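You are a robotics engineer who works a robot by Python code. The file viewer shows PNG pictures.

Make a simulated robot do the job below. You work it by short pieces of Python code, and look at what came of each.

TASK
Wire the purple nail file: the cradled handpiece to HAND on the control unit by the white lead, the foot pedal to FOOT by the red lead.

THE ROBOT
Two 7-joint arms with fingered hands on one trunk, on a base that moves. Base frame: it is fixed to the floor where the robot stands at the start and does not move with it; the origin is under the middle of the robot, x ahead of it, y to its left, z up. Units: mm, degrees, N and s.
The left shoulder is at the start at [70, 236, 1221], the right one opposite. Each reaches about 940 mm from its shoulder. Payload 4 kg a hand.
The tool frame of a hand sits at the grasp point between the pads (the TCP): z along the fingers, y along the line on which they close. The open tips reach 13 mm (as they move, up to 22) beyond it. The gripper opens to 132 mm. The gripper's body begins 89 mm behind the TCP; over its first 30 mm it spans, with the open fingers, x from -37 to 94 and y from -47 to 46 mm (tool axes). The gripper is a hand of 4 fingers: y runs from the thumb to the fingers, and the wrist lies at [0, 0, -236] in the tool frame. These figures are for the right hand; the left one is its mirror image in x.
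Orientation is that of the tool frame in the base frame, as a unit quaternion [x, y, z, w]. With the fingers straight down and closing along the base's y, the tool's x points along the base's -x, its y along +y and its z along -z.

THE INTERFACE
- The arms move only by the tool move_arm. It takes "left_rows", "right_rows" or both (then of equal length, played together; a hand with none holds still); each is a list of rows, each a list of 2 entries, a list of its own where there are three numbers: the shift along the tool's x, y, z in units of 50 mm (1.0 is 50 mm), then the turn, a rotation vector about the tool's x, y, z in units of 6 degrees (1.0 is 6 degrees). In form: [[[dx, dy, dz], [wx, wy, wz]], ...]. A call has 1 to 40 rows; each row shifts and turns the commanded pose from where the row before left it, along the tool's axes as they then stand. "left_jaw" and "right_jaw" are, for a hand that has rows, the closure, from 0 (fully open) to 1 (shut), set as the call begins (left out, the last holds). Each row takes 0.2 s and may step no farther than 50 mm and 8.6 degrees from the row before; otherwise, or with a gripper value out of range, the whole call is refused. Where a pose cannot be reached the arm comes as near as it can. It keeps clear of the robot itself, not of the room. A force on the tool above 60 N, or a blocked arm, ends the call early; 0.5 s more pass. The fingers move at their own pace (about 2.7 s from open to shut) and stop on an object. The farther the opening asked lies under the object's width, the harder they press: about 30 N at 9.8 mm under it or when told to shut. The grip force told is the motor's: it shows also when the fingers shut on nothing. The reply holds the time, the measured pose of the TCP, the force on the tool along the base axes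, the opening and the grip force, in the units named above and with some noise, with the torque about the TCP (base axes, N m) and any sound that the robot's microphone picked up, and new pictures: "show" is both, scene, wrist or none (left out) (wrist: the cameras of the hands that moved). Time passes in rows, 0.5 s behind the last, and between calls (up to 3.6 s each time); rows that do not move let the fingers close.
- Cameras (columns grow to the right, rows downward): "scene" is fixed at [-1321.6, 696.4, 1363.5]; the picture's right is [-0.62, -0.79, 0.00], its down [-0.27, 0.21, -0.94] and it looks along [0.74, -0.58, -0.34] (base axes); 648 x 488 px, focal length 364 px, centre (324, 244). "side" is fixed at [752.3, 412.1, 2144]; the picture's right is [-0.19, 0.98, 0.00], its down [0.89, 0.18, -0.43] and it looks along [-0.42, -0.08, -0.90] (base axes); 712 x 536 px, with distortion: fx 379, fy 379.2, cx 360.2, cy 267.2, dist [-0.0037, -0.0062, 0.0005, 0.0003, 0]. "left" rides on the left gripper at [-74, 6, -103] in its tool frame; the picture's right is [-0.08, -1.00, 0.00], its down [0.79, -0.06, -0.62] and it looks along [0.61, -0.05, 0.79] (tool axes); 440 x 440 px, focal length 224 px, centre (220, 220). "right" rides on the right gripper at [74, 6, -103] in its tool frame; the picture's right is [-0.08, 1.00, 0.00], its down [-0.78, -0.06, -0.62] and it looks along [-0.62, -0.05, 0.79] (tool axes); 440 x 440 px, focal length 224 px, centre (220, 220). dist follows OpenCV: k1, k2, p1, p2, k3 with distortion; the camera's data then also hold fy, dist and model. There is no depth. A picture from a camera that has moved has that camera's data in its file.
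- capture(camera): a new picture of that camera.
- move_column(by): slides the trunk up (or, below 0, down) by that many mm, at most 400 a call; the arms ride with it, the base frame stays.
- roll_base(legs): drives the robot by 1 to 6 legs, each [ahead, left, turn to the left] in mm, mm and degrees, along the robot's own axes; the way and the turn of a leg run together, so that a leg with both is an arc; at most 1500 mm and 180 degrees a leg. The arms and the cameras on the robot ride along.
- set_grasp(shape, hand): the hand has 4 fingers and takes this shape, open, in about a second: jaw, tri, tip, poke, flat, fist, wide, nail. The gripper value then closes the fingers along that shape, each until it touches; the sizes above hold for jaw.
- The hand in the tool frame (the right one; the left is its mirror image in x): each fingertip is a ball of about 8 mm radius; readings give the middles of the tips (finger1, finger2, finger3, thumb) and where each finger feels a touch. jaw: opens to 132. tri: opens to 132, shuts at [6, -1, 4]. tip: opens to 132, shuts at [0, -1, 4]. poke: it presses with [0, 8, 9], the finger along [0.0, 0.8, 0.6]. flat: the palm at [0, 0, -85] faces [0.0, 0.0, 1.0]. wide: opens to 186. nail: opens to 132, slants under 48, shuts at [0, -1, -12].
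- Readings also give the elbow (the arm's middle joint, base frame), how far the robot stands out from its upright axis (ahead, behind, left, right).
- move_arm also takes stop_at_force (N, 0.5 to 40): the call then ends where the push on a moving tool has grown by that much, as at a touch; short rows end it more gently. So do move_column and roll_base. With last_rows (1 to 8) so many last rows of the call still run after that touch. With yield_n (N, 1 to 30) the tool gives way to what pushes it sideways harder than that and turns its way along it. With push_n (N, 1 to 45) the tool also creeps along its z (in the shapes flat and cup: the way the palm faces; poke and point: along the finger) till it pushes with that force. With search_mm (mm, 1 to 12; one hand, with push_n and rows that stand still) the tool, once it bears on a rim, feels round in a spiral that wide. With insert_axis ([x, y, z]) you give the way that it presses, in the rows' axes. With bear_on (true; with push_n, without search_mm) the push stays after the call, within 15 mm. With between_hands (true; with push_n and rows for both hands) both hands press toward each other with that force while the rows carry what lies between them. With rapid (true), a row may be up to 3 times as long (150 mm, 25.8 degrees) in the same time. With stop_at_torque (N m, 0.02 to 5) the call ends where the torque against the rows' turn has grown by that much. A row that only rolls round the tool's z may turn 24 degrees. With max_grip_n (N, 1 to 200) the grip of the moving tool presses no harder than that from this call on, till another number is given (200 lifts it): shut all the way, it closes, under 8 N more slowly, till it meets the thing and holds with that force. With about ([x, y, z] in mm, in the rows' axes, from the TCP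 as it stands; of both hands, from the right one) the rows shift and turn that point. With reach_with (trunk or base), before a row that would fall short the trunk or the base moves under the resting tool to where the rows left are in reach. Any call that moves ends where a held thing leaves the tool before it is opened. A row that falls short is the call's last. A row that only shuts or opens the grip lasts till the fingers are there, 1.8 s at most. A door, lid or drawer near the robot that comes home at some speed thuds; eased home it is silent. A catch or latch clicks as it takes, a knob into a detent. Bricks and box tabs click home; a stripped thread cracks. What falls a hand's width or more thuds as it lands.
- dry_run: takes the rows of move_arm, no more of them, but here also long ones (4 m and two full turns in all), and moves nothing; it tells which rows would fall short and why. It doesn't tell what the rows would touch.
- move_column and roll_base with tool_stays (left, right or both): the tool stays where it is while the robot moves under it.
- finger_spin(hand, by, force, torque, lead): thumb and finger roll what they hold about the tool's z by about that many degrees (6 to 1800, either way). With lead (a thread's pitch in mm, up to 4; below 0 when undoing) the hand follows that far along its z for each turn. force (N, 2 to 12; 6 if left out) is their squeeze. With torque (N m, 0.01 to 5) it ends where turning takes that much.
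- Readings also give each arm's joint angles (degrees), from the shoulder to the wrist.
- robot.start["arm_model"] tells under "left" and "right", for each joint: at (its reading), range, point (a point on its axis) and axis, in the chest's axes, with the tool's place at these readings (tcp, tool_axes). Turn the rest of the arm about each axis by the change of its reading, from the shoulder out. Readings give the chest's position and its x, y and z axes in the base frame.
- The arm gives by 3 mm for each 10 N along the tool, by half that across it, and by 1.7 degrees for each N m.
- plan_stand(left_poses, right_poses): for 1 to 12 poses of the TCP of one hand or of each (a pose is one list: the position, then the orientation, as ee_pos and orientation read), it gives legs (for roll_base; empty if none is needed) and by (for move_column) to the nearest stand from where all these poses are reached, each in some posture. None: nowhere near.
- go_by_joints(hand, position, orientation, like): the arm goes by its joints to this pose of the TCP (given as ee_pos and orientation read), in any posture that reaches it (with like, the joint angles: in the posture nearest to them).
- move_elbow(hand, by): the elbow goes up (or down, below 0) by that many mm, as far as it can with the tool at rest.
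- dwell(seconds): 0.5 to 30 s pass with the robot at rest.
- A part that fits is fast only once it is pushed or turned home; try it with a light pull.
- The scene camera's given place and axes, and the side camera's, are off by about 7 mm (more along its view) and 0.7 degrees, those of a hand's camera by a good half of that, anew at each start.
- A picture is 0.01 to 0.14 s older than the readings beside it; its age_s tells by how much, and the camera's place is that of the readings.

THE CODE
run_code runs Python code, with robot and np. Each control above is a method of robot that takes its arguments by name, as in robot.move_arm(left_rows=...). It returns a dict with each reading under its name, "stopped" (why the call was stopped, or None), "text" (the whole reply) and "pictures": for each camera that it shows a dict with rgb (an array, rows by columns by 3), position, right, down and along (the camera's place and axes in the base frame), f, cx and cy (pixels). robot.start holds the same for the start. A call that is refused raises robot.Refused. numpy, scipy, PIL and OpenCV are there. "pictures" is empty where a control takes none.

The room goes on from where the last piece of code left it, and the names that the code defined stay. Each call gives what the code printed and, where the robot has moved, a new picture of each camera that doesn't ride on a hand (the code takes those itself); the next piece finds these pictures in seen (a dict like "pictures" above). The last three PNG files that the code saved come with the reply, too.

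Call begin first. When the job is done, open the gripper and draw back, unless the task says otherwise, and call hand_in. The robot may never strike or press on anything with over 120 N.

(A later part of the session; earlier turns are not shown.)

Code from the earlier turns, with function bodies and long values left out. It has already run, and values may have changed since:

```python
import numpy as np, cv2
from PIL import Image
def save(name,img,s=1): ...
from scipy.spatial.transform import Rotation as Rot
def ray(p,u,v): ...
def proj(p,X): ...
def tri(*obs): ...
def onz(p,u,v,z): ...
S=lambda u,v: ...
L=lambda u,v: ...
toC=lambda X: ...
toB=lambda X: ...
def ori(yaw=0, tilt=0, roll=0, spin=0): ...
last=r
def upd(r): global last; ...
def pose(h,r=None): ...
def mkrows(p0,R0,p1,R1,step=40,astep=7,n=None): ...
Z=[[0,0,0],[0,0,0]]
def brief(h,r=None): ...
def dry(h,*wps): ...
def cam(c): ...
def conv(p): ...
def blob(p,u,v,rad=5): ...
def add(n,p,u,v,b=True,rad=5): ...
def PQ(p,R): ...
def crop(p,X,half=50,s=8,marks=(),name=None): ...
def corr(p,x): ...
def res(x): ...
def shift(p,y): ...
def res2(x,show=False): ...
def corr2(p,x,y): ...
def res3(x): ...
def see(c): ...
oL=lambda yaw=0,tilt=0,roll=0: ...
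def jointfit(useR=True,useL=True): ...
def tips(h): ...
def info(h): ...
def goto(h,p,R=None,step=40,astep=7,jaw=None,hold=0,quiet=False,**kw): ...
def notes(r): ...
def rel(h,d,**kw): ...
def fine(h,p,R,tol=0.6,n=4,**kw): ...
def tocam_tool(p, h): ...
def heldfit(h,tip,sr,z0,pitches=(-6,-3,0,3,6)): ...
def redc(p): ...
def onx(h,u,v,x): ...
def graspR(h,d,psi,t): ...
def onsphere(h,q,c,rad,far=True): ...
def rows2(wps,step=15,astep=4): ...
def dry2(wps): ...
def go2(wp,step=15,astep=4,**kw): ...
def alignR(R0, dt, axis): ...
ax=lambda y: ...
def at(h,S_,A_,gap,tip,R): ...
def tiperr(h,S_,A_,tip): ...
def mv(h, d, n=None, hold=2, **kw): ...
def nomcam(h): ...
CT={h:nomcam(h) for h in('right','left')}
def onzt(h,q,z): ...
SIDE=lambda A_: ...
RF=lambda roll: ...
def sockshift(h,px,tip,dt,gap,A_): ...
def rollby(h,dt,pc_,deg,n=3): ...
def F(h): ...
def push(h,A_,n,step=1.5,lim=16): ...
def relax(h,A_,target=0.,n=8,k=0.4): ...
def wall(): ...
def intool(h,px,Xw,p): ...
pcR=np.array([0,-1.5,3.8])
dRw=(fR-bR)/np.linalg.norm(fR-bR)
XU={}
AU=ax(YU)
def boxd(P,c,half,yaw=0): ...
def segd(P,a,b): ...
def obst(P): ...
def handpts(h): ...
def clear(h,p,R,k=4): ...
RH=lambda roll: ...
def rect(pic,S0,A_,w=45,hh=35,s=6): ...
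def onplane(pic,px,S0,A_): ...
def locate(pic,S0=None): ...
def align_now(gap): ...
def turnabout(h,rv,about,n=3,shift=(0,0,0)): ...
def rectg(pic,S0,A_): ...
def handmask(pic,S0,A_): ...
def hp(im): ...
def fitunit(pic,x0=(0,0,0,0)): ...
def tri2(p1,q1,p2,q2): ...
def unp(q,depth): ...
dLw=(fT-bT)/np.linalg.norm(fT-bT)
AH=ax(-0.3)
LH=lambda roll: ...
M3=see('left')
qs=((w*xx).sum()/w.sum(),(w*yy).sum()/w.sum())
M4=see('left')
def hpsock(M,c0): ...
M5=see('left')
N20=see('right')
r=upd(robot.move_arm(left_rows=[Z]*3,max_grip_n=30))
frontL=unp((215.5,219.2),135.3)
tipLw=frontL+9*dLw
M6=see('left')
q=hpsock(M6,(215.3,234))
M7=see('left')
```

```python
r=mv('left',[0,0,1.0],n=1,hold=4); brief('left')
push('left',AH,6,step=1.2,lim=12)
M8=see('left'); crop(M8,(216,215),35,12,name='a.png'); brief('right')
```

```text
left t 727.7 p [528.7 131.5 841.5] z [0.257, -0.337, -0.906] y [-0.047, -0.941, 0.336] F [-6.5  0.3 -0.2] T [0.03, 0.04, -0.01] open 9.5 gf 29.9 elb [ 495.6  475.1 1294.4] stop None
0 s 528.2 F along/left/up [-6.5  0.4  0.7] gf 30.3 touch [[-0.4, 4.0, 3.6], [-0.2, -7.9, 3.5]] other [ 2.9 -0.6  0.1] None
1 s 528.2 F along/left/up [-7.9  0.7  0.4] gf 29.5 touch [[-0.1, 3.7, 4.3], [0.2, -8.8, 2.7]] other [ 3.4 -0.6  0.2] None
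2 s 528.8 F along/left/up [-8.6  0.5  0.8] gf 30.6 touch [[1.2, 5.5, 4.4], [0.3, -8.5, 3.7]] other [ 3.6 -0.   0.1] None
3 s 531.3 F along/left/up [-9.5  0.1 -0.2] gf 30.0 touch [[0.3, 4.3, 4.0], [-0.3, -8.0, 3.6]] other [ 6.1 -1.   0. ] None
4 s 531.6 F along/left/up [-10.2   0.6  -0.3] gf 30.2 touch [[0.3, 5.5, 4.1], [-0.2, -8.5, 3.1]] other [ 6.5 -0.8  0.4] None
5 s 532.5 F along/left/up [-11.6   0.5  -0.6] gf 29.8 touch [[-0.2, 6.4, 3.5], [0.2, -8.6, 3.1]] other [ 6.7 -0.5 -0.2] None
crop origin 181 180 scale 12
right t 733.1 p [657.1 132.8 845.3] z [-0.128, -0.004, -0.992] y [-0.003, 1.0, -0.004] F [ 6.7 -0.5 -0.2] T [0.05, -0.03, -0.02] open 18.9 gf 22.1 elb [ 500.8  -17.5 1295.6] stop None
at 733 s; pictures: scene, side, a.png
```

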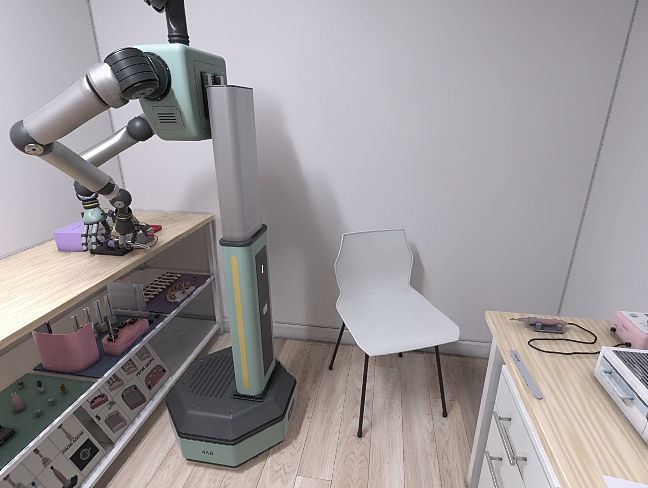

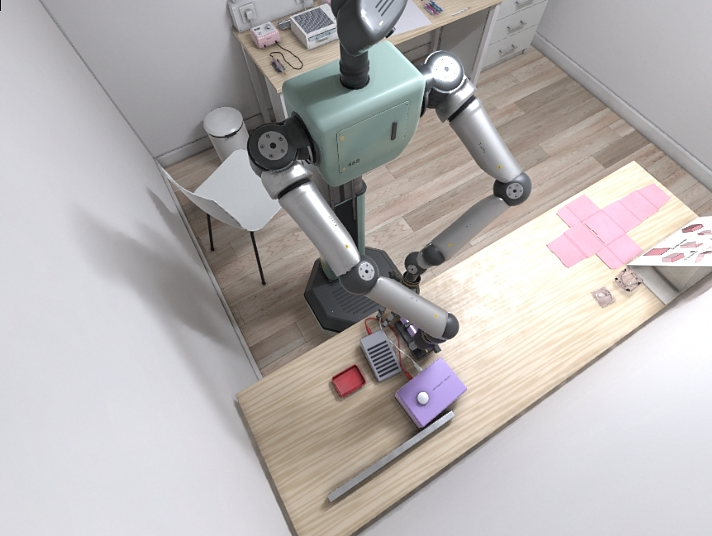

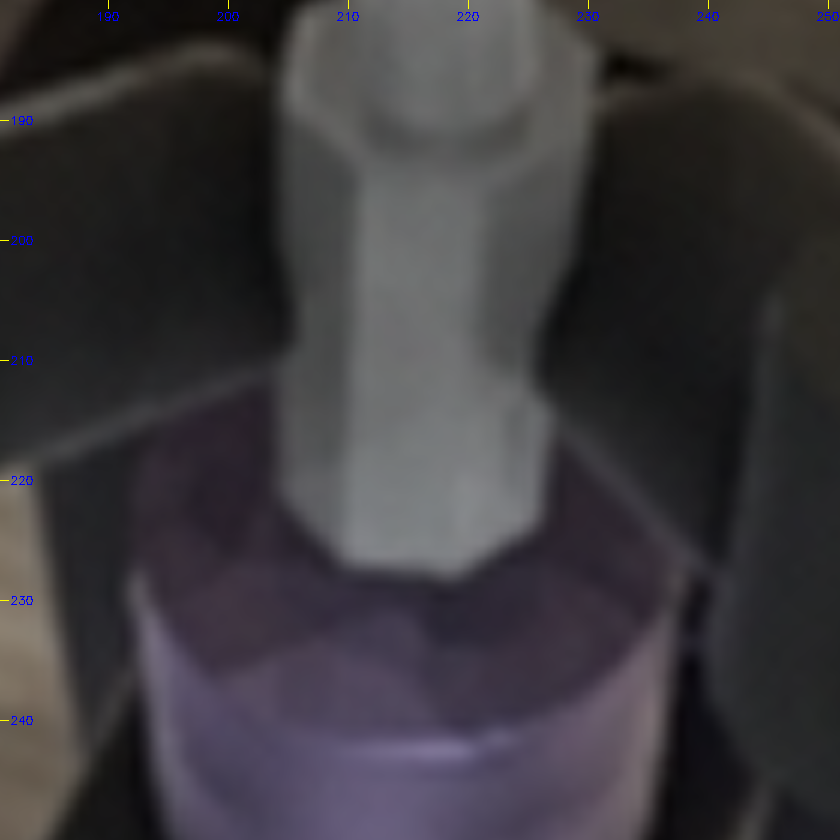

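```python
def push2(h,A_,n,step=1.2,lim=18):
    side=SIDE(A_); o='right' if h=='left' else 'left'
    for i in range(n):
        r=mv(h,A_*step,n=1,hold=3); Fh=toC(r[h+'_wrist_force']); p,R=pose(h)
        print(i,'s',round(p@A_,1),'F along/left/up',np.array([Fh@A_,Fh@side,Fh[2]]),'open',r[h+'_gripper_opening'] if h+'_gripper_opening' in r else '', 'touch',[t for t in (r.get(h+'_touch') or []) if t],'other',F(o),r['stopped'])
        if np.linalg.norm(Fh)>lim or r['stopped'] or 'snap' in r['text'] or 'click' in r['text']: break
push2('left',AH,7,step=1.2,lim=17)
M9=see('left'); crop(M9,(216,215),35,12,name='a.png'); brief('right'); brief('left')
```

```text
0 s 533.1 F along/left/up [-11.8  -1.1  -0.4] open  touch [[0.1, 5.4, 3.1], [-0.8, -8.4, 3.4]] other [ 8.3  0.4 -0.3] None
   !! heard: snap
1 s 536.7 F along/left/up [-9.2 -1.8 -0.9] open  touch [[-0.2, 4.9, 3.7], [-0.2, -8.2, 2.9]] other [ 7.  -0.9  0.7] None
crop origin 181 180 scale 12
right t 734.9 p [657.6 132.8 845.4] z [-0.128, -0.004, -0.992] y [-0.003, 1.0, -0.004] F [ 7.  -0.9  0.7] T [0.09, -0.05, 0.0] open 18.9 gf 22.4 elb [ 497.5  -17.  1297.4] stop None
left t 734.9 p [537.4 131.4 840. ] z [0.249, -0.339, -0.907] y [-0.049, -0.94, 0.337] F [-9.2 -1.8 -0.9] T [-0.02, 0.02, 0.01] open 9.5 gf 29.9 elb [ 498.2  475.8 1295.3] stop None
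at 735 s; pictures: scene, side, a.png
```

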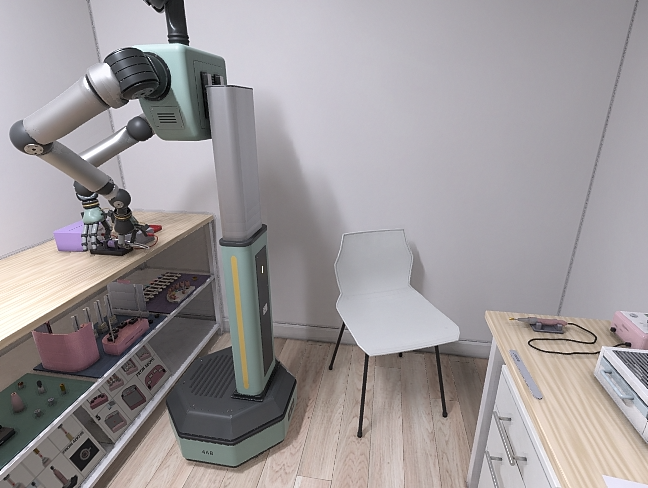

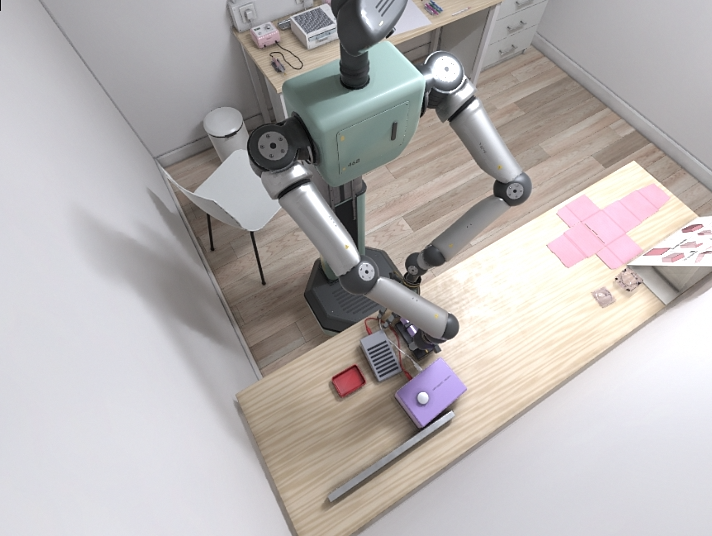

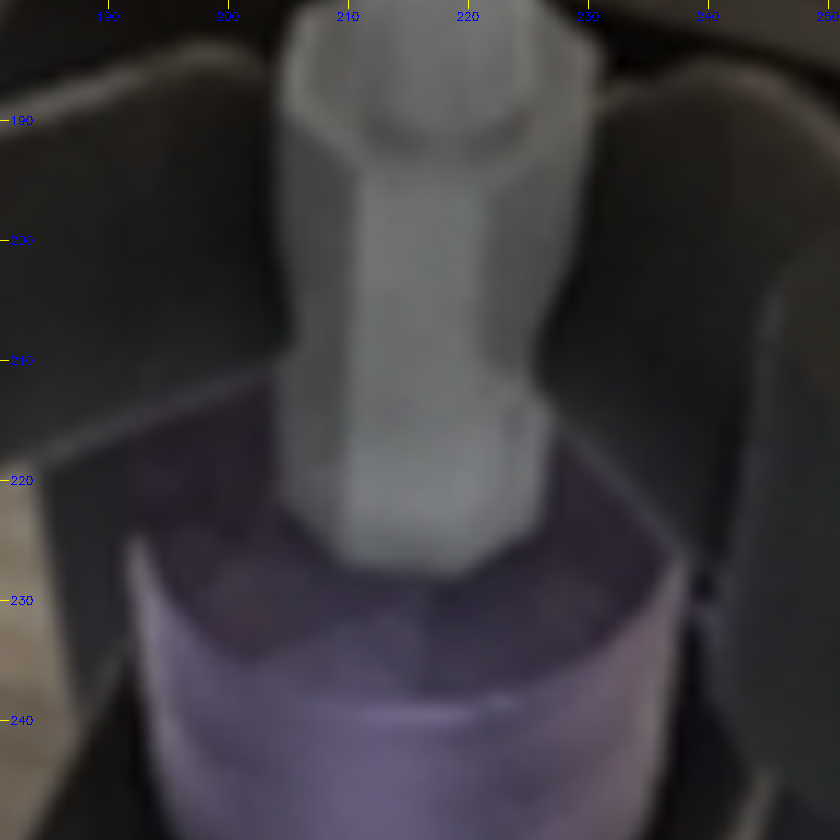

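```python
push2('left',AH,2,step=1.2,lim=12)
M10=see('left'); a=crop(M10,(216,220),30,7)
relax('left',AH,0.,n=10,k=0.5); print('right',F('right'))
relax('left',AH,5.,n=6,k=0.5); r=upd(robot.dwell(seconds=1.0)); notes(r); print('pull',F('left'),'right',F('right'))
M11=see('left'); b=crop(M11,(216,220),30,7)
relax('left',AH,0.,n=8,k=0.5); r=upd(robot.dwell(seconds=0.6)); print('rest',F('left'),'right',F('right'))
M12=see('left'); c_=crop(M12,(216,220),30,7); Image.fromarray(np.hstack([a,b,c_])).save('a.png'); brief('left'); brief('right')
```

```text
0 s 536.9 F along/left/up [-10.3  -0.    0. ] open  touch [[0.1, 4.3, 3.7], [0.0, -8.1, 2.7]] other [ 7.7 -0.3 -0.2] None
1 s 537.1 F along/left/up [-11.3   0.3   1.5] open  touch [[-0.2, 4.6, 4.2], [0.3, -7.8, 3.6]] other [ 9.1 -0.9  0.6] None
crop origin 186 190 scale 7
  relax left F [ 0.8  0.2 -1.6] s 534.8
right [ 3.8 -2.1  0. ]
  relax left F [ 4.8 -1.6 -1.1] s 533.8
pull [ 4.  -0.8 -0.6] right [-0.9  0.2  0.7]
crop origin 186 190 scale 7
  relax left F [-0.3 -0.1 -1.1] s 533.9
rest [ 0.4 -0.2 -0.4] right [ 0.9 -0.2  0.8]
crop origin 186 190 scale 7
left t 747.4 p [534.6 131.8 842.3] z [0.258, -0.339, -0.905] y [-0.046, -0.94, 0.339] F [ 0.4 -0.2 -0.4] T [-0.0, 0.04, -0.02] open 9.5 gf 30.4 elb [ 496.1  476.5 1294.2] stop None
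right t 747.4 p [655.2 132.8 845.3] z [-0.132, -0.005, -0.991] y [-0.005, 1.0, -0.004] F [ 0.9 -0.2  0.8] T [0.06, -0.01, -0.02] open 19.2 gf 22.8 elb [ 501.1  -20.1 1296.9] stop None
at 747 s; pictures: scene, side, a.png
```

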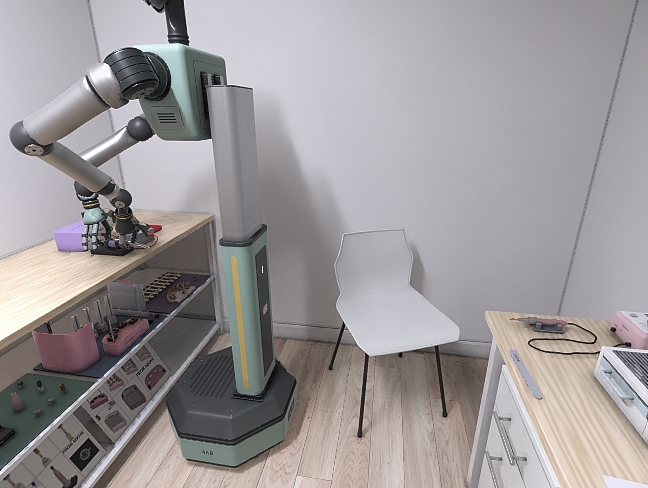

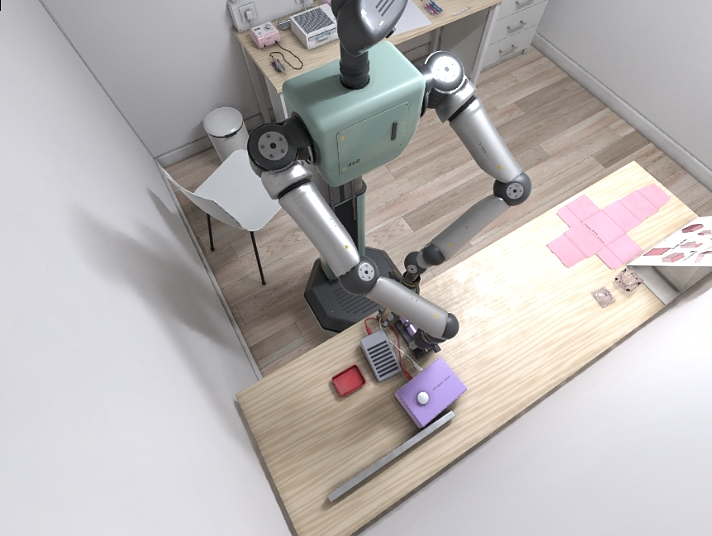

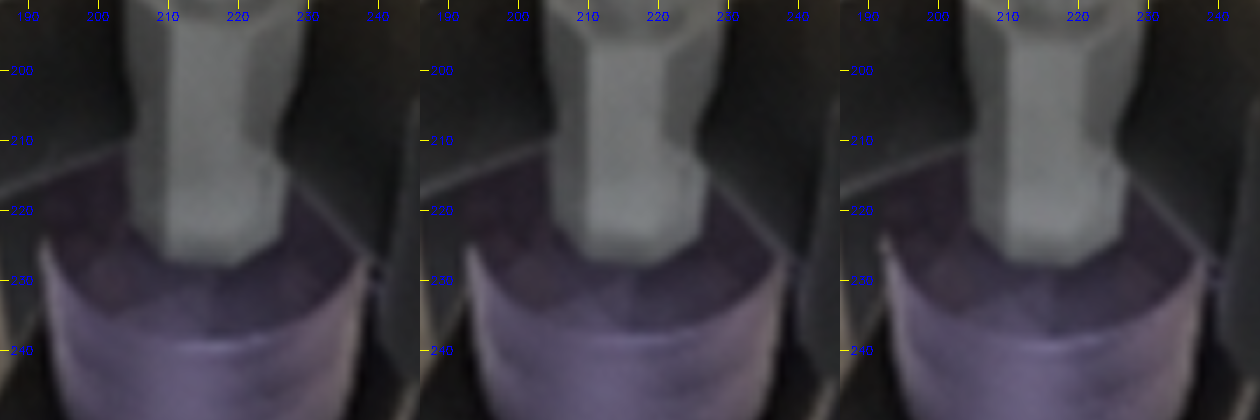

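```python
r=upd(robot.move_arm(left_rows=[Z]*7,left_jaw=0.82)); notes(r); brief('left'); print(r.get('left_touch'))
r=mv('left',[-8,10,45],n=8,hold=1,stop_at_force=3); brief('left')
r=mv('left',[-15,40,40],n=4,hold=1); brief('left')
r=upd(robot.move_arm(right_rows=[Z]*7,right_jaw=0.7)); notes(r); brief('right'); print(r.get('right_touch'))
r=mv('right',[4,0,45],n=8,hold=1,stop_at_force=3); brief('right')
r=mv('right',[0,0,35],n=3,hold=2); brief('right')
N21=see('right'); Image.fromarray(cv2.resize(N21['rgb'],None,fx=2,fy=2,interpolation=cv2.INTER_CUBIC)).save('a.png')
M13=see('left'); Image.fromarray(cv2.resize(M13['rgb'],None,fx=2,fy=2,interpolation=cv2.INTER_CUBIC)).save('b.png')
```

```text
left t 749.8 p [534.7 131.9 842.4] z [0.258, -0.339, -0.905] y [-0.046, -0.94, 0.339] F [-0.8 -0.   0. ] T [0.02, -0.03, 0.01] open 25.0 gf 0.2 elb [ 494.8  476.8 1294.4] stop None
None
left t 752.7 p [525.7 139.4 888.1] z [0.258, -0.339, -0.905] y [-0.046, -0.94, 0.339] F [-0.2  0.4  1. ] T [-0.01, 0.01, -0.02] open 25.0 gf 0.1 elb [ 504.1  499.3 1319.7] stop None
left t 753.9 p [510.2 180.  928.2] z [0.258, -0.339, -0.905] y [-0.046, -0.94, 0.339] F [1.1 0.2 0.1] T [0.04, 0.0, -0.02] open 25.0 gf 0.0 elb [ 497.7  542.9 1345.5] stop None
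right t 756.5 p [655.5 133.3 846.1] z [-0.133, -0.007, -0.991] y [-0.005, 1.0, -0.006] F [-0.4  0.4  0.3] T [-0.01, 0.03, 0.01] open 40.8 gf 0.1 elb [ 501.5  -19.6 1294. ] stop None
None
right t 759.0 p [660.3 132.9 890.4] z [-0.135, -0.006, -0.991] y [-0.005, 1.0, -0.005] F [-0.4  0.5 -0.4] T [-0.01, 0.01, 0.03] open 40.8 gf 0.0 elb [ 515.   -44.3 1318.5] stop None
right t 760.0 p [659.  132.8 924.2] z [-0.133, -0.006, -0.991] y [-0.003, 1.0, -0.006] F [-0.7 -0.2 -0.4] T [0.01, -0.01, 0.0] open 40.8 gf 0.1 elb [ 522.9  -63.7 1333.2] stop None
at 760 s; pictures: scene, side, a.png, b.png
```

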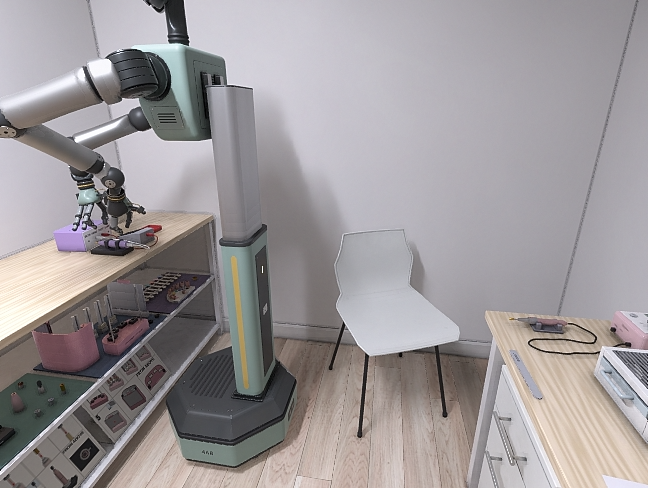

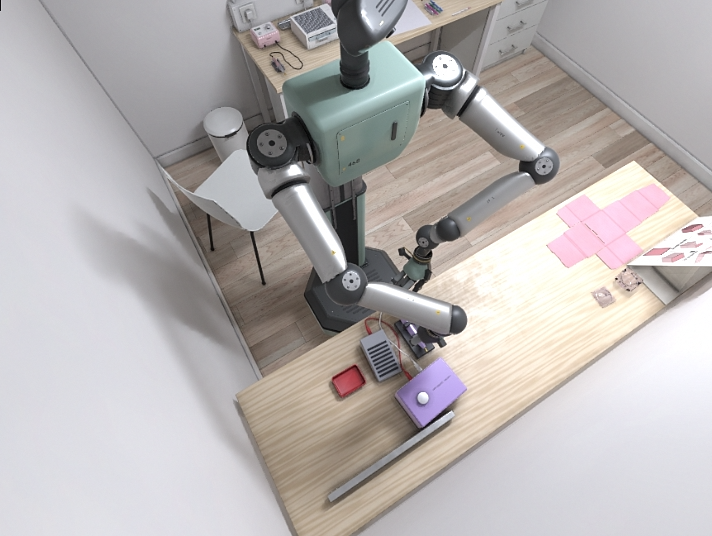

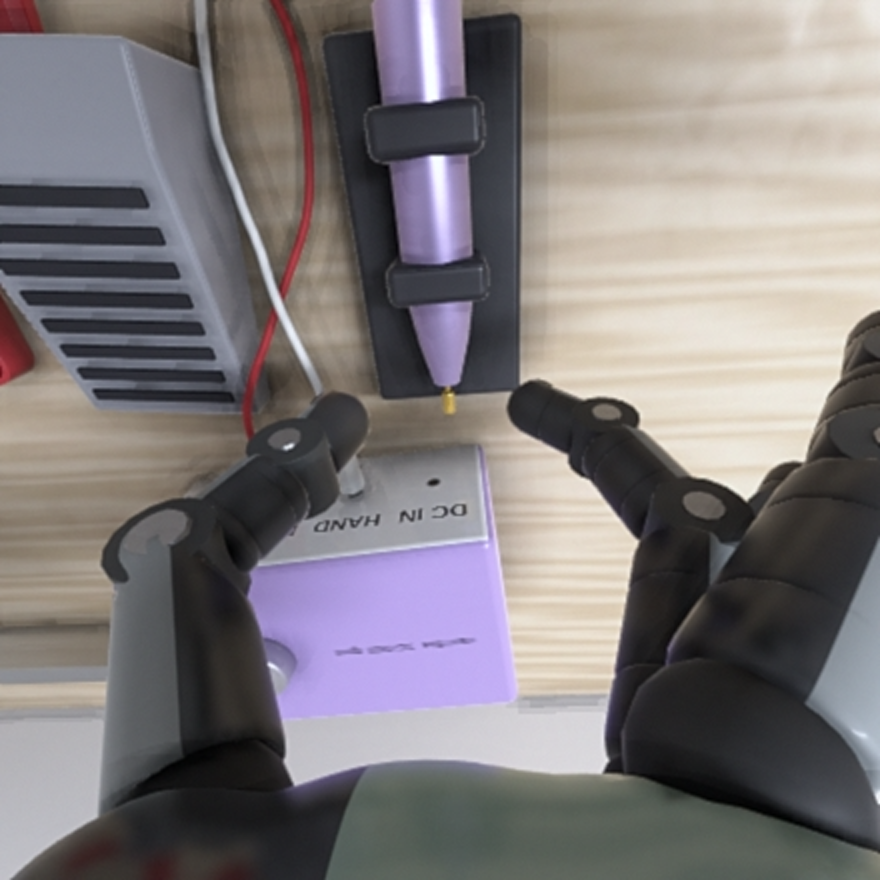

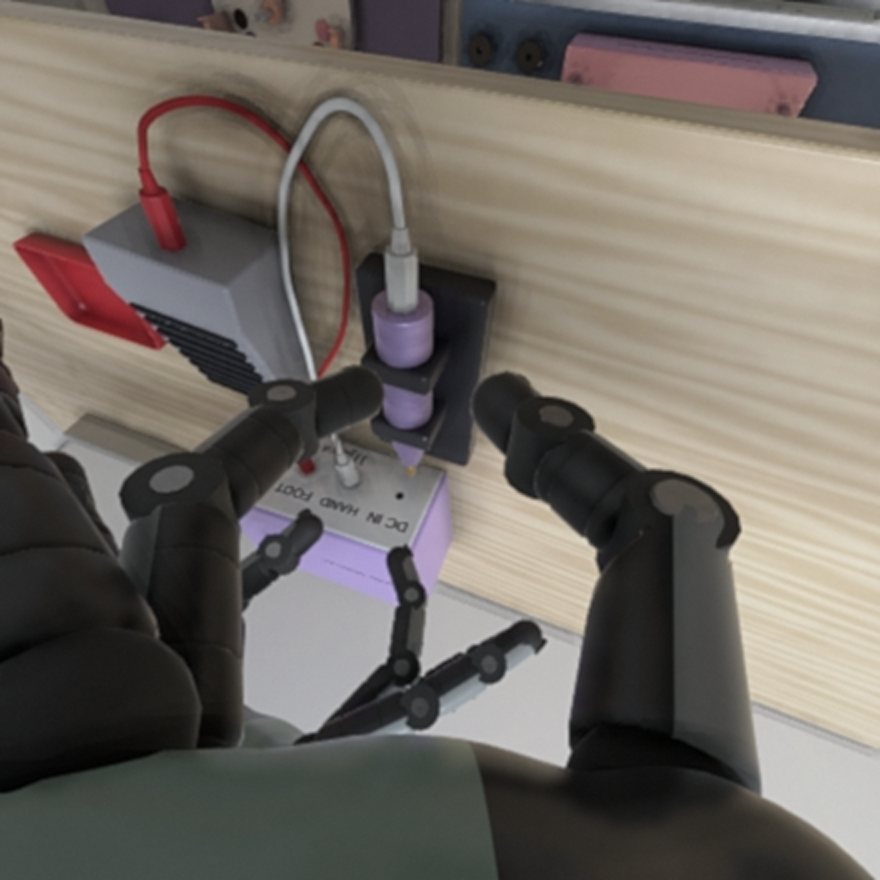

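```python
print('unit top corners',onz(N21,258.5,351,888),onz(N21,244,271,888),'knob edge',onz(N21,148,333,888))
Rg=Rot.from_rotvec([0,0,np.radians(0.7)]).as_matrix()@RH(11.5)
XH=XU['HAND']+AU*2.2+SIDE(AU)*0.3
pg=XH-AU*29.7-Rg@pcR; print('grip pose',pg,clear('right',pg-AU*2.2,Rg),clear('right',pg+AU*3.5,Rg),clear('right',pg,Rg))
dry('right',(pg+np.array([0,0,80]),Rg))
for yw,tl in ((-45,25),(-45,15),(-60,20),(-30,20)):
    Rl=oL(yw,tl,0); pl=np.array([805,105,900.]); print(yw,tl,'wrist',pl-236*Rl[:,2],'cam',pl+Rl@CT['left']['position'])
    dry('left',(np.array([620,310,990.]),oL(-30,20,0)),(pl+np.array([0,40,70]),Rl),(pl,Rl))
```

```text
unit top corners [868.9 161.2 888. ] [740.7 147.3 888. ] knob edge [827.4  38.1 888. ]
grip pose [712.9  74.3 845.3] [(0.7, 'rear', 'cone'), (1.8, 'thumb', 'red'), (6.1, 'rear', 'bit'), (8.4, 'rear', 'hp')] [(0.2, 'thumb', 'red'), (2.4, 'rear', 'cone'), (3.7, 'front', 'unit'), (5.4, 'rear', 'bit')] [(1.0, 'thumb', 'red'), (1.3, 'rear', 'cone'), (5.6, 'rear', 'bit'), (6.6, 'front', 'unit')]
every row is in reach
right fingertips at the last pose, as now bent (base frame): [[382.0, 578.0, 944.0], [456.0, 555.0, 928.0], [411.0, 604.0, 968.0], [500.0, 518.0, 918.0]]
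-45 25 wrist [ 734.5  175.5 1113.9] cam [727.4 178.1 963.8]
left hand would fall short: row 7 (row 7: the arm would meet the other arm; short by 54.0 mm and 0.0 degrees; the last pose is in reach with the trunk moved by -350.0 mm; with reach_with the robot looks for a place from which the rows are in reach)
left fingertips at the last pose, as now bent (base frame): [[493.0, 520.0, 901.0], [525.0, 601.0, 895.0], [534.0, 517.0, 920.0], [526.0, 643.0, 897.0]]
-45 15 wrist [ 761.8  148.2 1128. ] cam [736.4 169.1 981.4]
left hand would fall short: row 7 (row 7: the arm would meet the other arm; short by 41.0 mm and 0.0 degrees; the last pose is in reach with the trunk moved by -350.0 mm; with reach_with the robot looks for a place from which the rows are in reach)
left fingertips at the last pose, as now bent (base frame): [[493.0, 521.0, 905.0], [524.0, 601.0, 895.0], [538.0, 517.0, 917.0], [525.0, 643.0, 897.0]]
-60 20 wrist [ 764.6  174.9 1121.8] cam [752.  190.5 972.9]
every row is in reach
left fingertips at the last pose, as now bent (base frame): [[468.0, 532.0, 903.0], [519.0, 602.0, 895.0], [509.0, 518.0, 919.0], [531.0, 642.0, 897.0]]
-30 20 wrist [ 735.1  145.4 1121.8] cam [716.3 152.6 972.9]
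left hand would fall short: row 6, 7 (row 6: the arm would meet the other arm; short by 49.0 mm and 0.0 degrees; the last pose is in reach with the trunk moved by -350.0 mm; with reach_with the robot looks for a place from which the rows are in reach)
left fingertips at the last pose, as now bent (base frame): [[520.0, 516.0, 903.0], [529.0, 602.0, 895.0], [562.0, 524.0, 919.0], [520.0, 643.0, 897.0]]
at 760 s; pictures: scene, side
```

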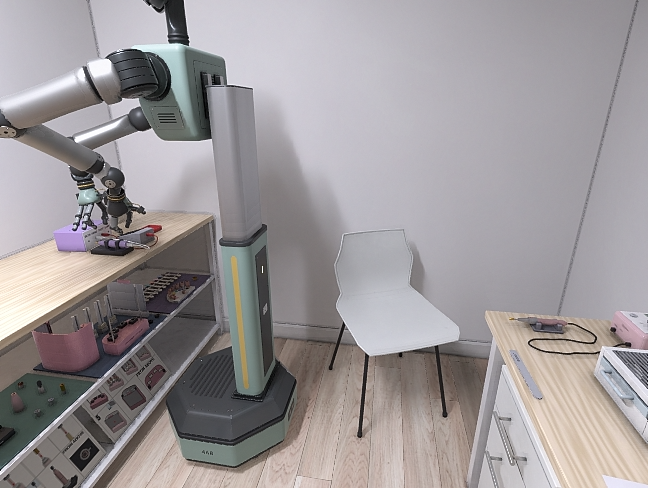

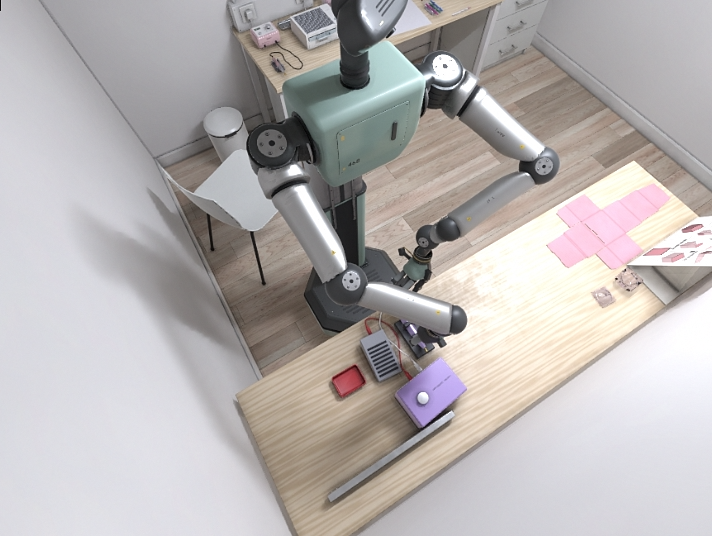

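```python
goto('left',np.array([560,330,990.]),oL(-20,20,0),step=30,hold=1)
r=upd(robot.set_grasp(shape='jaw',hand='left')); notes(r)
r=upd(robot.move_column(by=-80,tool_stays='both')); notes(r); brief('left'); brief('right')
dry('right',(pg+np.array([0,0,75]),Rg),(pg,Rg))
goto('right',pg+np.array([-3,0,75]),Rg,step=20,jaw=0.86,hold=2); wall()
r=upd(robot.move_arm(left_rows=[Z]*8,left_jaw=0.85)); print(r['left_fingertips'])
goto('right',pg+np.array([-3,0,28]),Rg,step=10,hold=3,stop_at_force=3); wall()
N22=see('right'); Image.fromarray(cv2.resize(N22['rgb'],None,fx=2,fy=2,interpolation=cv2.INTER_CUBIC)).save('a.png'); x=fitunit(N22,(2.,0,0,0))
```

```text
left t 761.9 p [561.7 331.9 988.7] z [0.319, -0.116, -0.941] y [-0.345, -0.939, -0.002] F [ 0.8  0.2 -1. ] T [-0.01, -0.02, -0.02] open 25.0 gf 0.0 elb [ 466.1  620.5 1430. ] stop None
left t 764.5 p [561.7 332.3 989.2] z [0.321, -0.114, -0.94] y [-0.342, -0.94, -0.003] F [-0.2 -0.9 -1. ] T [0.01, -0.05, 0.03] open 131.0 gf 0.1 elb [ 461.9  629.6 1407.7] stop None
right t 764.5 p [659.7 133.1 925.4] z [-0.13, -0.005, -0.991] y [-0.005, 1.0, -0.005] F [-0.1 -0.4 -0.2] T [-0.01, 0.01, -0.02] open 40.8 gf 0.2 elb [ 531.8  -88.3 1299.2] stop None
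every row is in reach
right fingertips at the last pose, as now bent (base frame): [[382.0, 578.0, 861.0], [456.0, 555.0, 845.0], [411.0, 604.0, 886.0], [500.0, 518.0, 835.0]]
right t 766.8 p [709.2  73.1 917.9] z [0.54, 0.245, -0.805] y [-0.141, 0.969, 0.201] F [-1.2 -0.4  0. ] T [-0.02, -0.01, 0.02] open 18.6 gf 0.0 elb [ 452.9 -270.4 1273.9] stop None
  right extent v -342
[[-23.2, 18.0, 5.7], [0.8, 16.7, 4.4], [23.1, 18.5, 4.5], [-0.1, -20.1, 2.7]]
right t 773.5 p [709.8  74.2 873.9] z [0.55, 0.247, -0.797] y [-0.146, 0.969, 0.2] F [-0.5 -0.9 -0.2] T [-0.0, 0.03, 0.01] open 18.6 gf 0.0 elb [ 449.4 -264.5 1248.5] stop None
  right extent v -336
shift along/left/up, turn [ 1.8  1.1 -0.1 -0.3] corr 0.72 socket in tool [-11.4  -7.1  46.1] from pinch 33.6
at 774 s; pictures: scene, side, a.png
```

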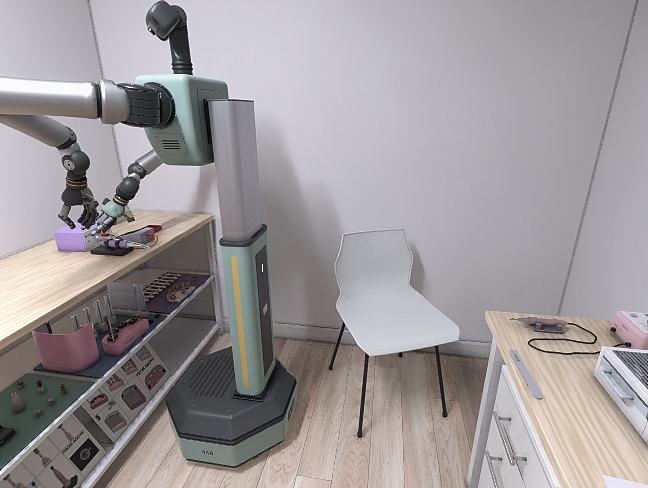

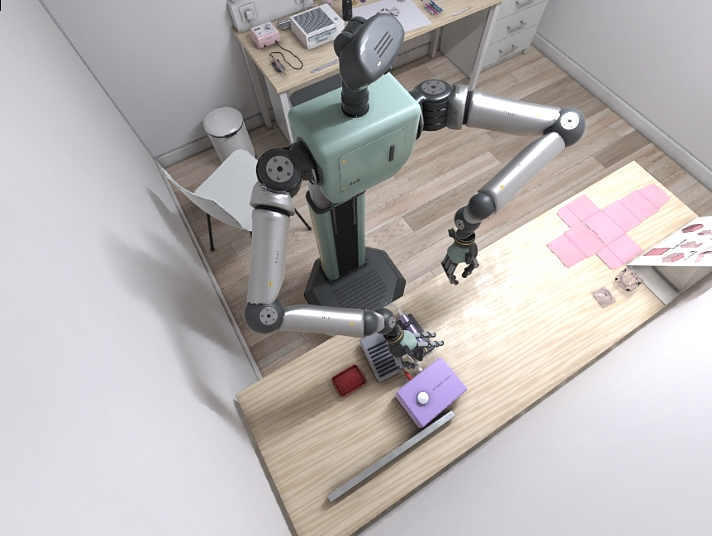

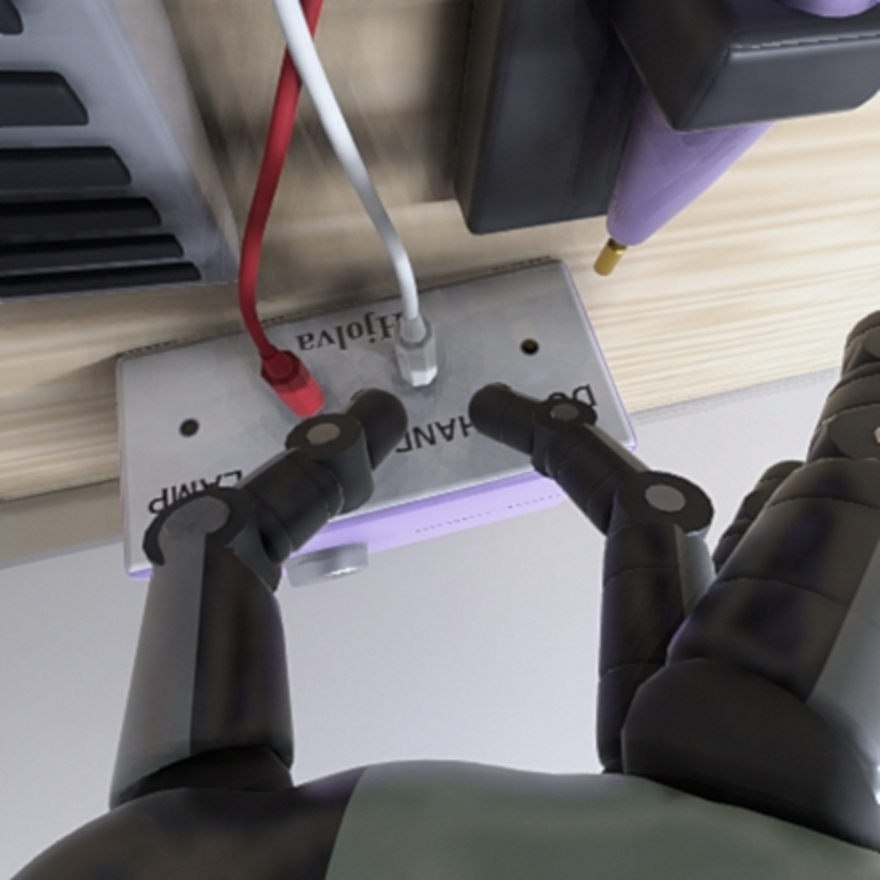

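```python
crop(N22,(210,178),25,16,name='a.png',marks=[XH-AU*5.7,XH-AU*33.7])
mv('right',[0,0,-13],n=4,hold=3,stop_at_force=2.5); brief('right'); print(last.get('right_touch'))
N23=see('right'); crop(N23,(215,195),35,12,name='b.png',marks=[XH-AU*5.7,XH-AU*33.7]+list(tips('right')[[1,3]])); print(tips('right'))
```

```text
crop origin 185 153 scale 16
right t 775.1 p [710.8  75.7 862.1] z [0.55, 0.247, -0.797] y [-0.146, 0.969, 0.2] F [ 0.6  0.2 -0.2] T [0.01, -0.01, 0.04] open 18.6 gf 0.0 elb [ 451.3 -258.8 1242. ] stop None
None
crop origin 180 160 scale 12
[[669.5 170.7 879.3]
 [711.7  92.6 861.6]
 [710.2 170.6 903.1]
 [714.7  59.3 856.6]]
at 775 s; pictures: scene, side, a.png, b.png
```

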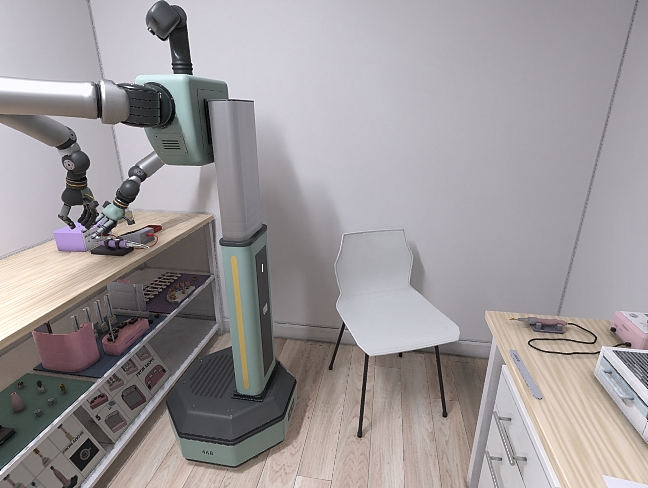

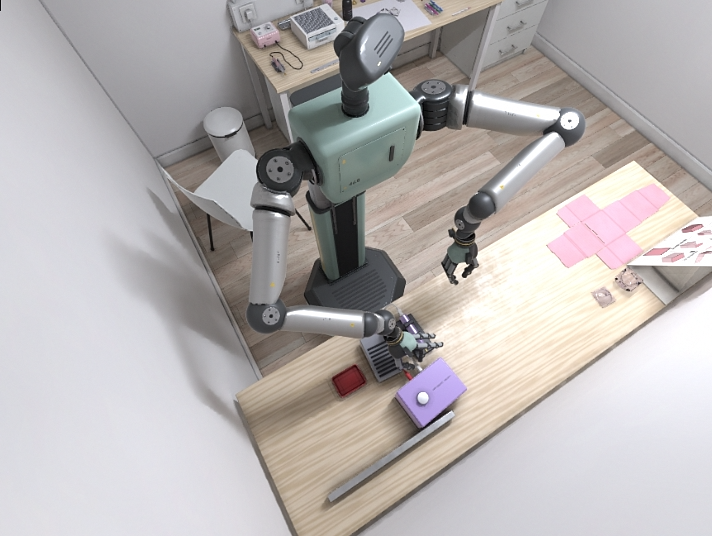

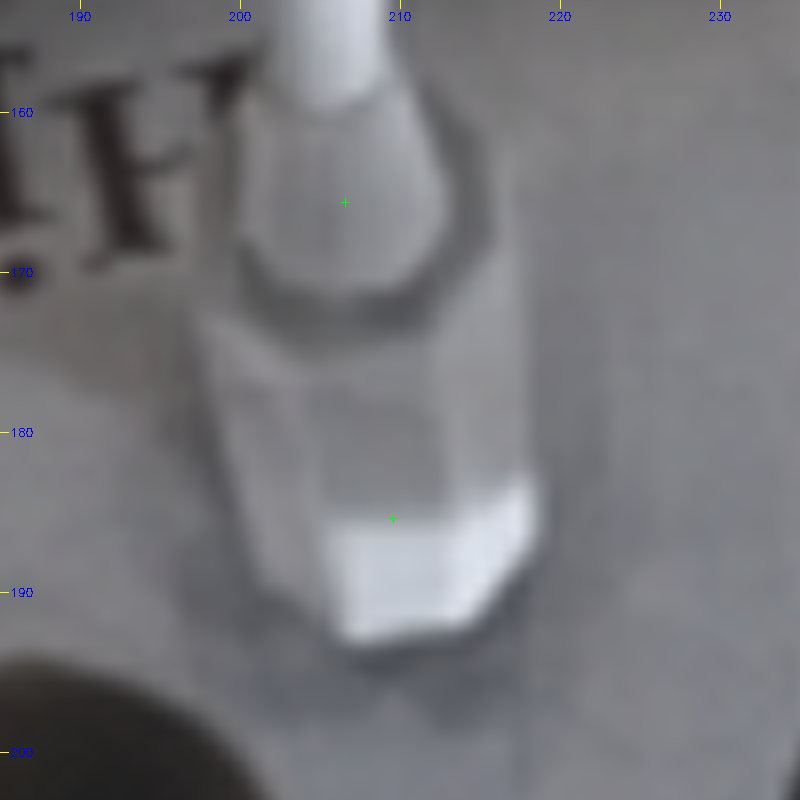

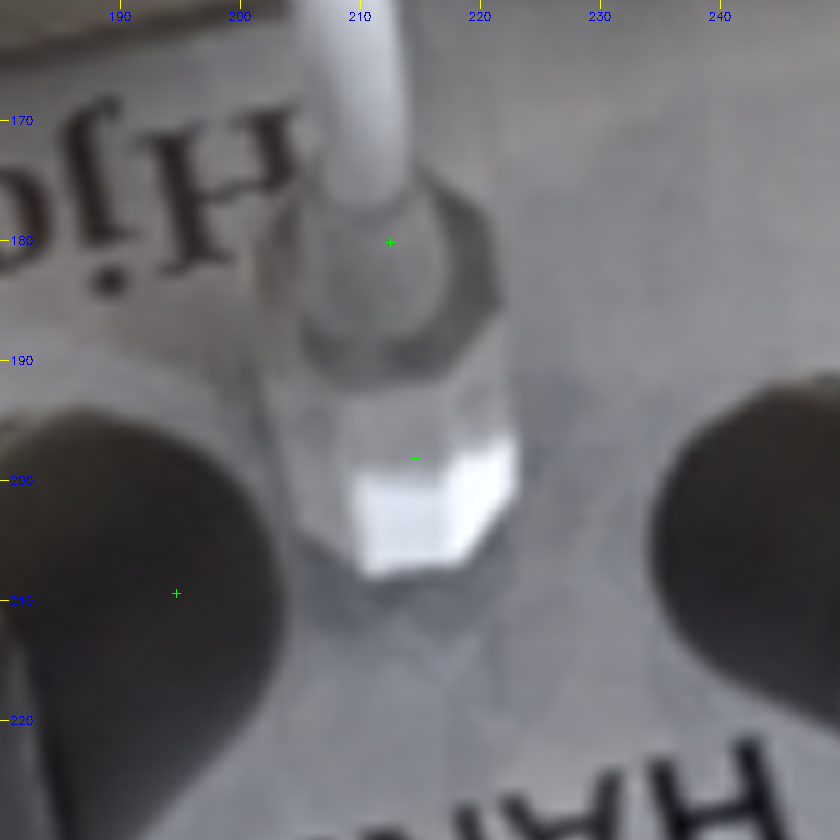

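```python
def need(pic,q,behind=4.0):
    Xb_=onplane(pic,q,XH-AU*33.7,AU); Rm=np.array([pic['right'],pic['down'],pic['along']]); c=CT['right']
    St=c['position']+np.array([c['right'],c['down'],c['along']]).T@(Rm@(Xb_-pic['position']))
    _,R=pose('right'); e=R@(St-pcR)+AU*behind; print('need along/left/up',np.array([e@AU,e@SIDE(AU),e[2]])); return e
e=need(N23,(211.3,182.7))
mv('right',e,n=6,hold=3,stop_at_force=2.5); brief('right'); print(last.get('right_touch'))
N24=see('right'); crop(N24,(217,208),35,12,name='b.png',marks=[proj(CT['right'],pcR-4*dRw)]); x=fitunit(N24,(2.,0,0,0))
Image.fromarray(cv2.resize(N24['rgb'],None,fx=2,fy=2,interpolation=cv2.INTER_CUBIC)).save('a.png')
```

```text
need along/left/up [  2.3   0.7 -15.2]
right t 777.1 p [712.1  75.5 845.7] z [0.55, 0.247, -0.797] y [-0.146, 0.969, 0.2] F [1.  0.9 0.4] T [0.01, -0.02, -0.01] open 18.7 gf 0.1 elb [ 457.1 -248.1 1236.1] stop None
None
crop origin 182 173 scale 12
shift along/left/up, turn [ 1.1  0.4 -0.7 -0.1] corr 0.96 socket in tool [-23.8  -3.6  21.3] from pinch 29.6
at 777 s; pictures: scene, side, b.png, a.png
```

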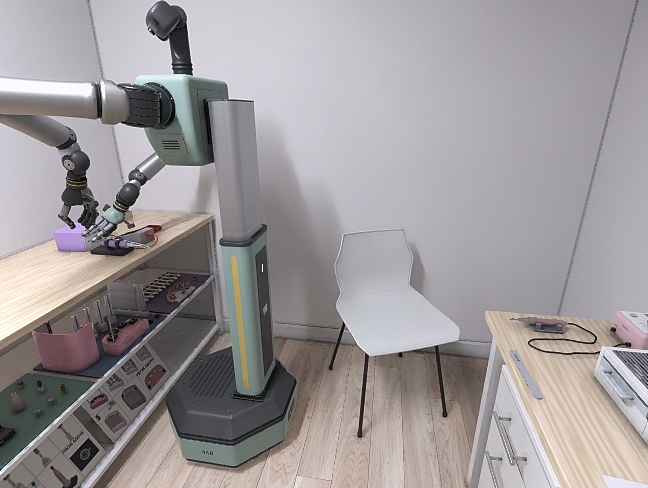

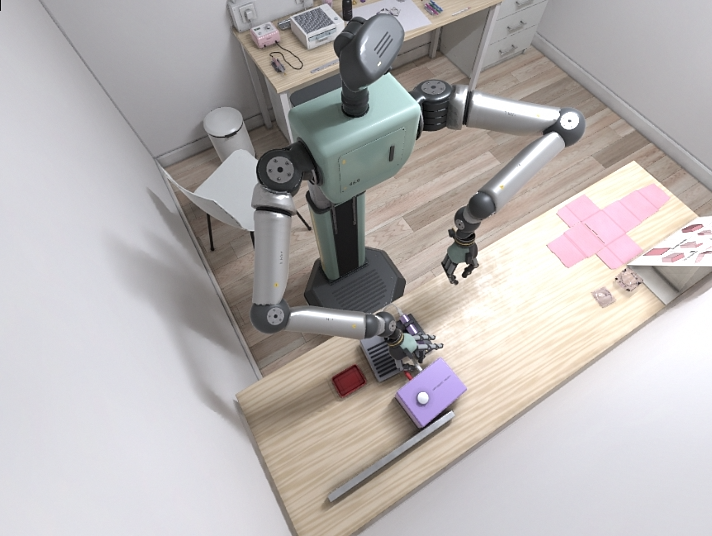

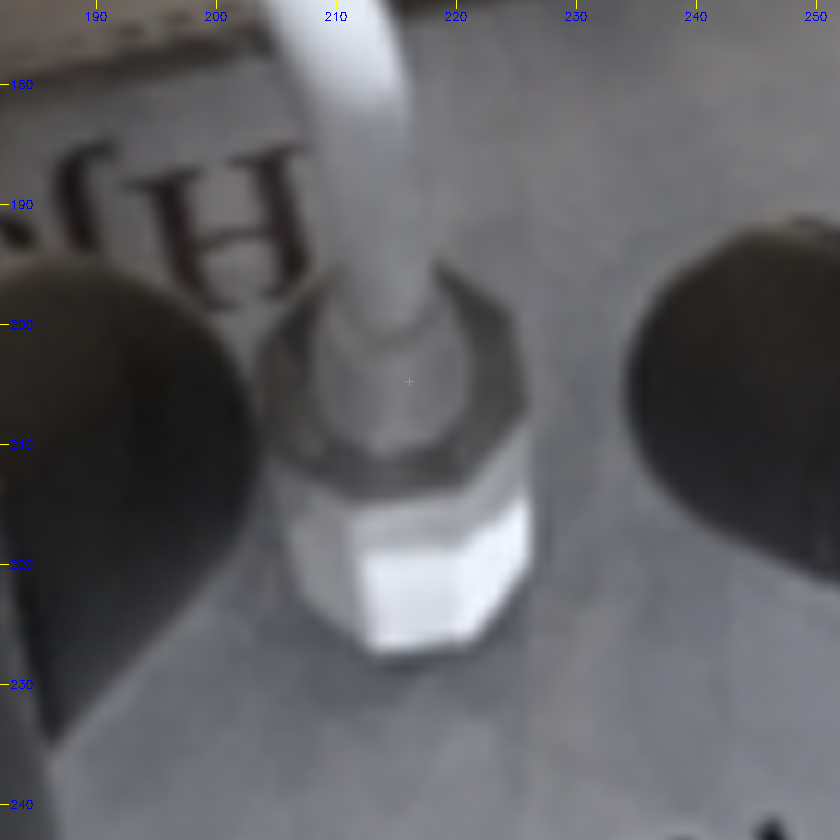

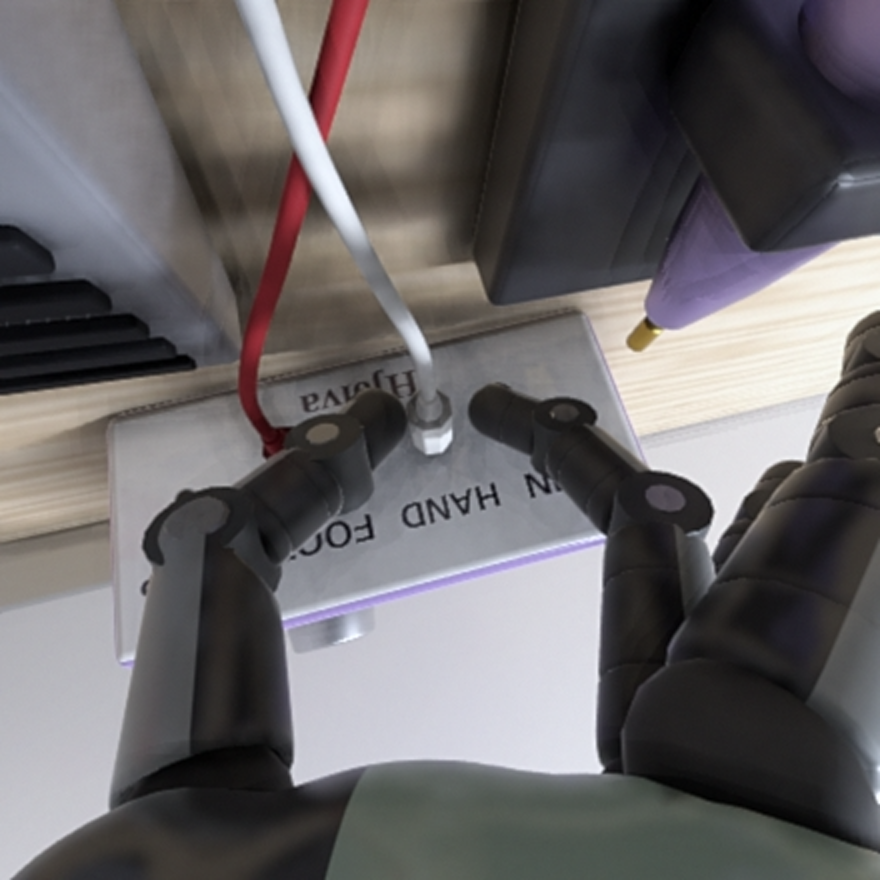

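```python
mv('right',-SIDE(AU)*1.3+AU*0.8,n=1,hold=3); brief('right')
r=upd(robot.move_arm(right_rows=[Z]*8,right_jaw=1.0,max_grip_n=7)); notes(r); brief('right'); print(r.get('right_touch'))
r=upd(robot.move_arm(right_rows=[Z]*8,max_grip_n=30)); notes(r); brief('right'); print(r.get('right_touch'),r['right_fingertips'])
N25=see('right'); crop(N25,(217,208),35,12,name='b.png'); x=fitunit(N25,(2.,0,0,0))
Image.fromarray(cv2.resize(N25['rgb'],None,fx=2,fy=2,interpolation=cv2.INTER_CUBIC)).save('a.png')
for yw,tl in ((-60,15),(-70,12),(-60,8)):
    Rl=oL(yw,tl,0); pl=np.array([815,108,900.]); print(yw,tl,'wrist',pl-236*Rl[:,2],'cam',pl+Rl@CT['left']['position'])
    dry('left',(np.array([760,270,990.]),Rl),(pl+np.array([0,0,50]),Rl),(pl,Rl))
```

```text
right t 778.0 p [713.6  75.2 846.6] z [0.55, 0.247, -0.797] y [-0.146, 0.969, 0.2] F [-0.6 -0.3  0.7] T [0.01, 0.0, -0.01] open 18.7 gf 0.0 elb [ 452.1 -248.8 1237. ] stop None
right t 780.7 p [713.7  75.2 846.5] z [0.55, 0.247, -0.797] y [-0.146, 0.969, 0.2] F [ 0.6 -0.   0.3] T [0.04, 0.0, 0.04] open 11.6 gf 7.0 elb [ 452.1 -248.8 1237. ] stop None
[None, [0.3, 6.2, 4.0], None, [-0.2, -7.4, 3.9]]
right t 782.5 p [714.   75.  846.3] z [0.551, 0.245, -0.798] y [-0.143, 0.969, 0.199] F [ 1.1 -1.5  0.1] T [-0.02, 0.02, -0.06] open 10.6 gf 29.7 elb [ 452.1 -248.8 1237. ] stop None
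[None, [-0.1, 6.3, 4.0], None, [-0.4, -6.0, 3.4]] [[23.5, 76.9, 4.3], [0.8, 11.6, 3.1], [-23.1, 79.1, 2.6], [0.9, -11.5, 2.3]]
crop origin 182 173 scale 12
shift along/left/up, turn [ 1.4  0.5 -0.5  0. ] corr 0.96 socket in tool [-22.7  -1.6  20.7] from pinch 28.3
-60 15 wrist [ 784.5  160.9 1128. ] cam [765.3 187.7 981.4]
every row is in reach
left fingertips at the last pose, as now bent (base frame): [[504.0, 618.0, 891.0], [525.0, 613.0, 897.0], [546.0, 605.0, 903.0], [536.0, 648.0, 899.0]]
-70 12 wrist [ 798.2  154.1 1130.8] cam [781.4 191.  986.2]
every row is in reach
left fingertips at the last pose, as now bent (base frame): [[502.0, 623.0, 892.0], [522.0, 613.0, 897.0], [541.0, 602.0, 902.0], [539.0, 646.0, 899.0]]
-60 8 wrist [ 798.6  136.4 1133.7] cam [770.6 178.5 992.2]
left hand would fall short: row 6 (row 6: joint 2, 3 at its end (1 is at the shoulder); short by 47.0 mm and 0.0 degrees; another posture of the arm reaches the last pose; with reach_with the robot looks for a place from which the rows are in reach)
left fingertips at the last pose, as now bent (base frame): [[502.0, 619.0, 893.0], [524.0, 613.0, 897.0], [546.0, 605.0, 900.0], [535.0, 648.0, 899.0]]
at 783 s; pictures: scene, side, b.png, a.png
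```

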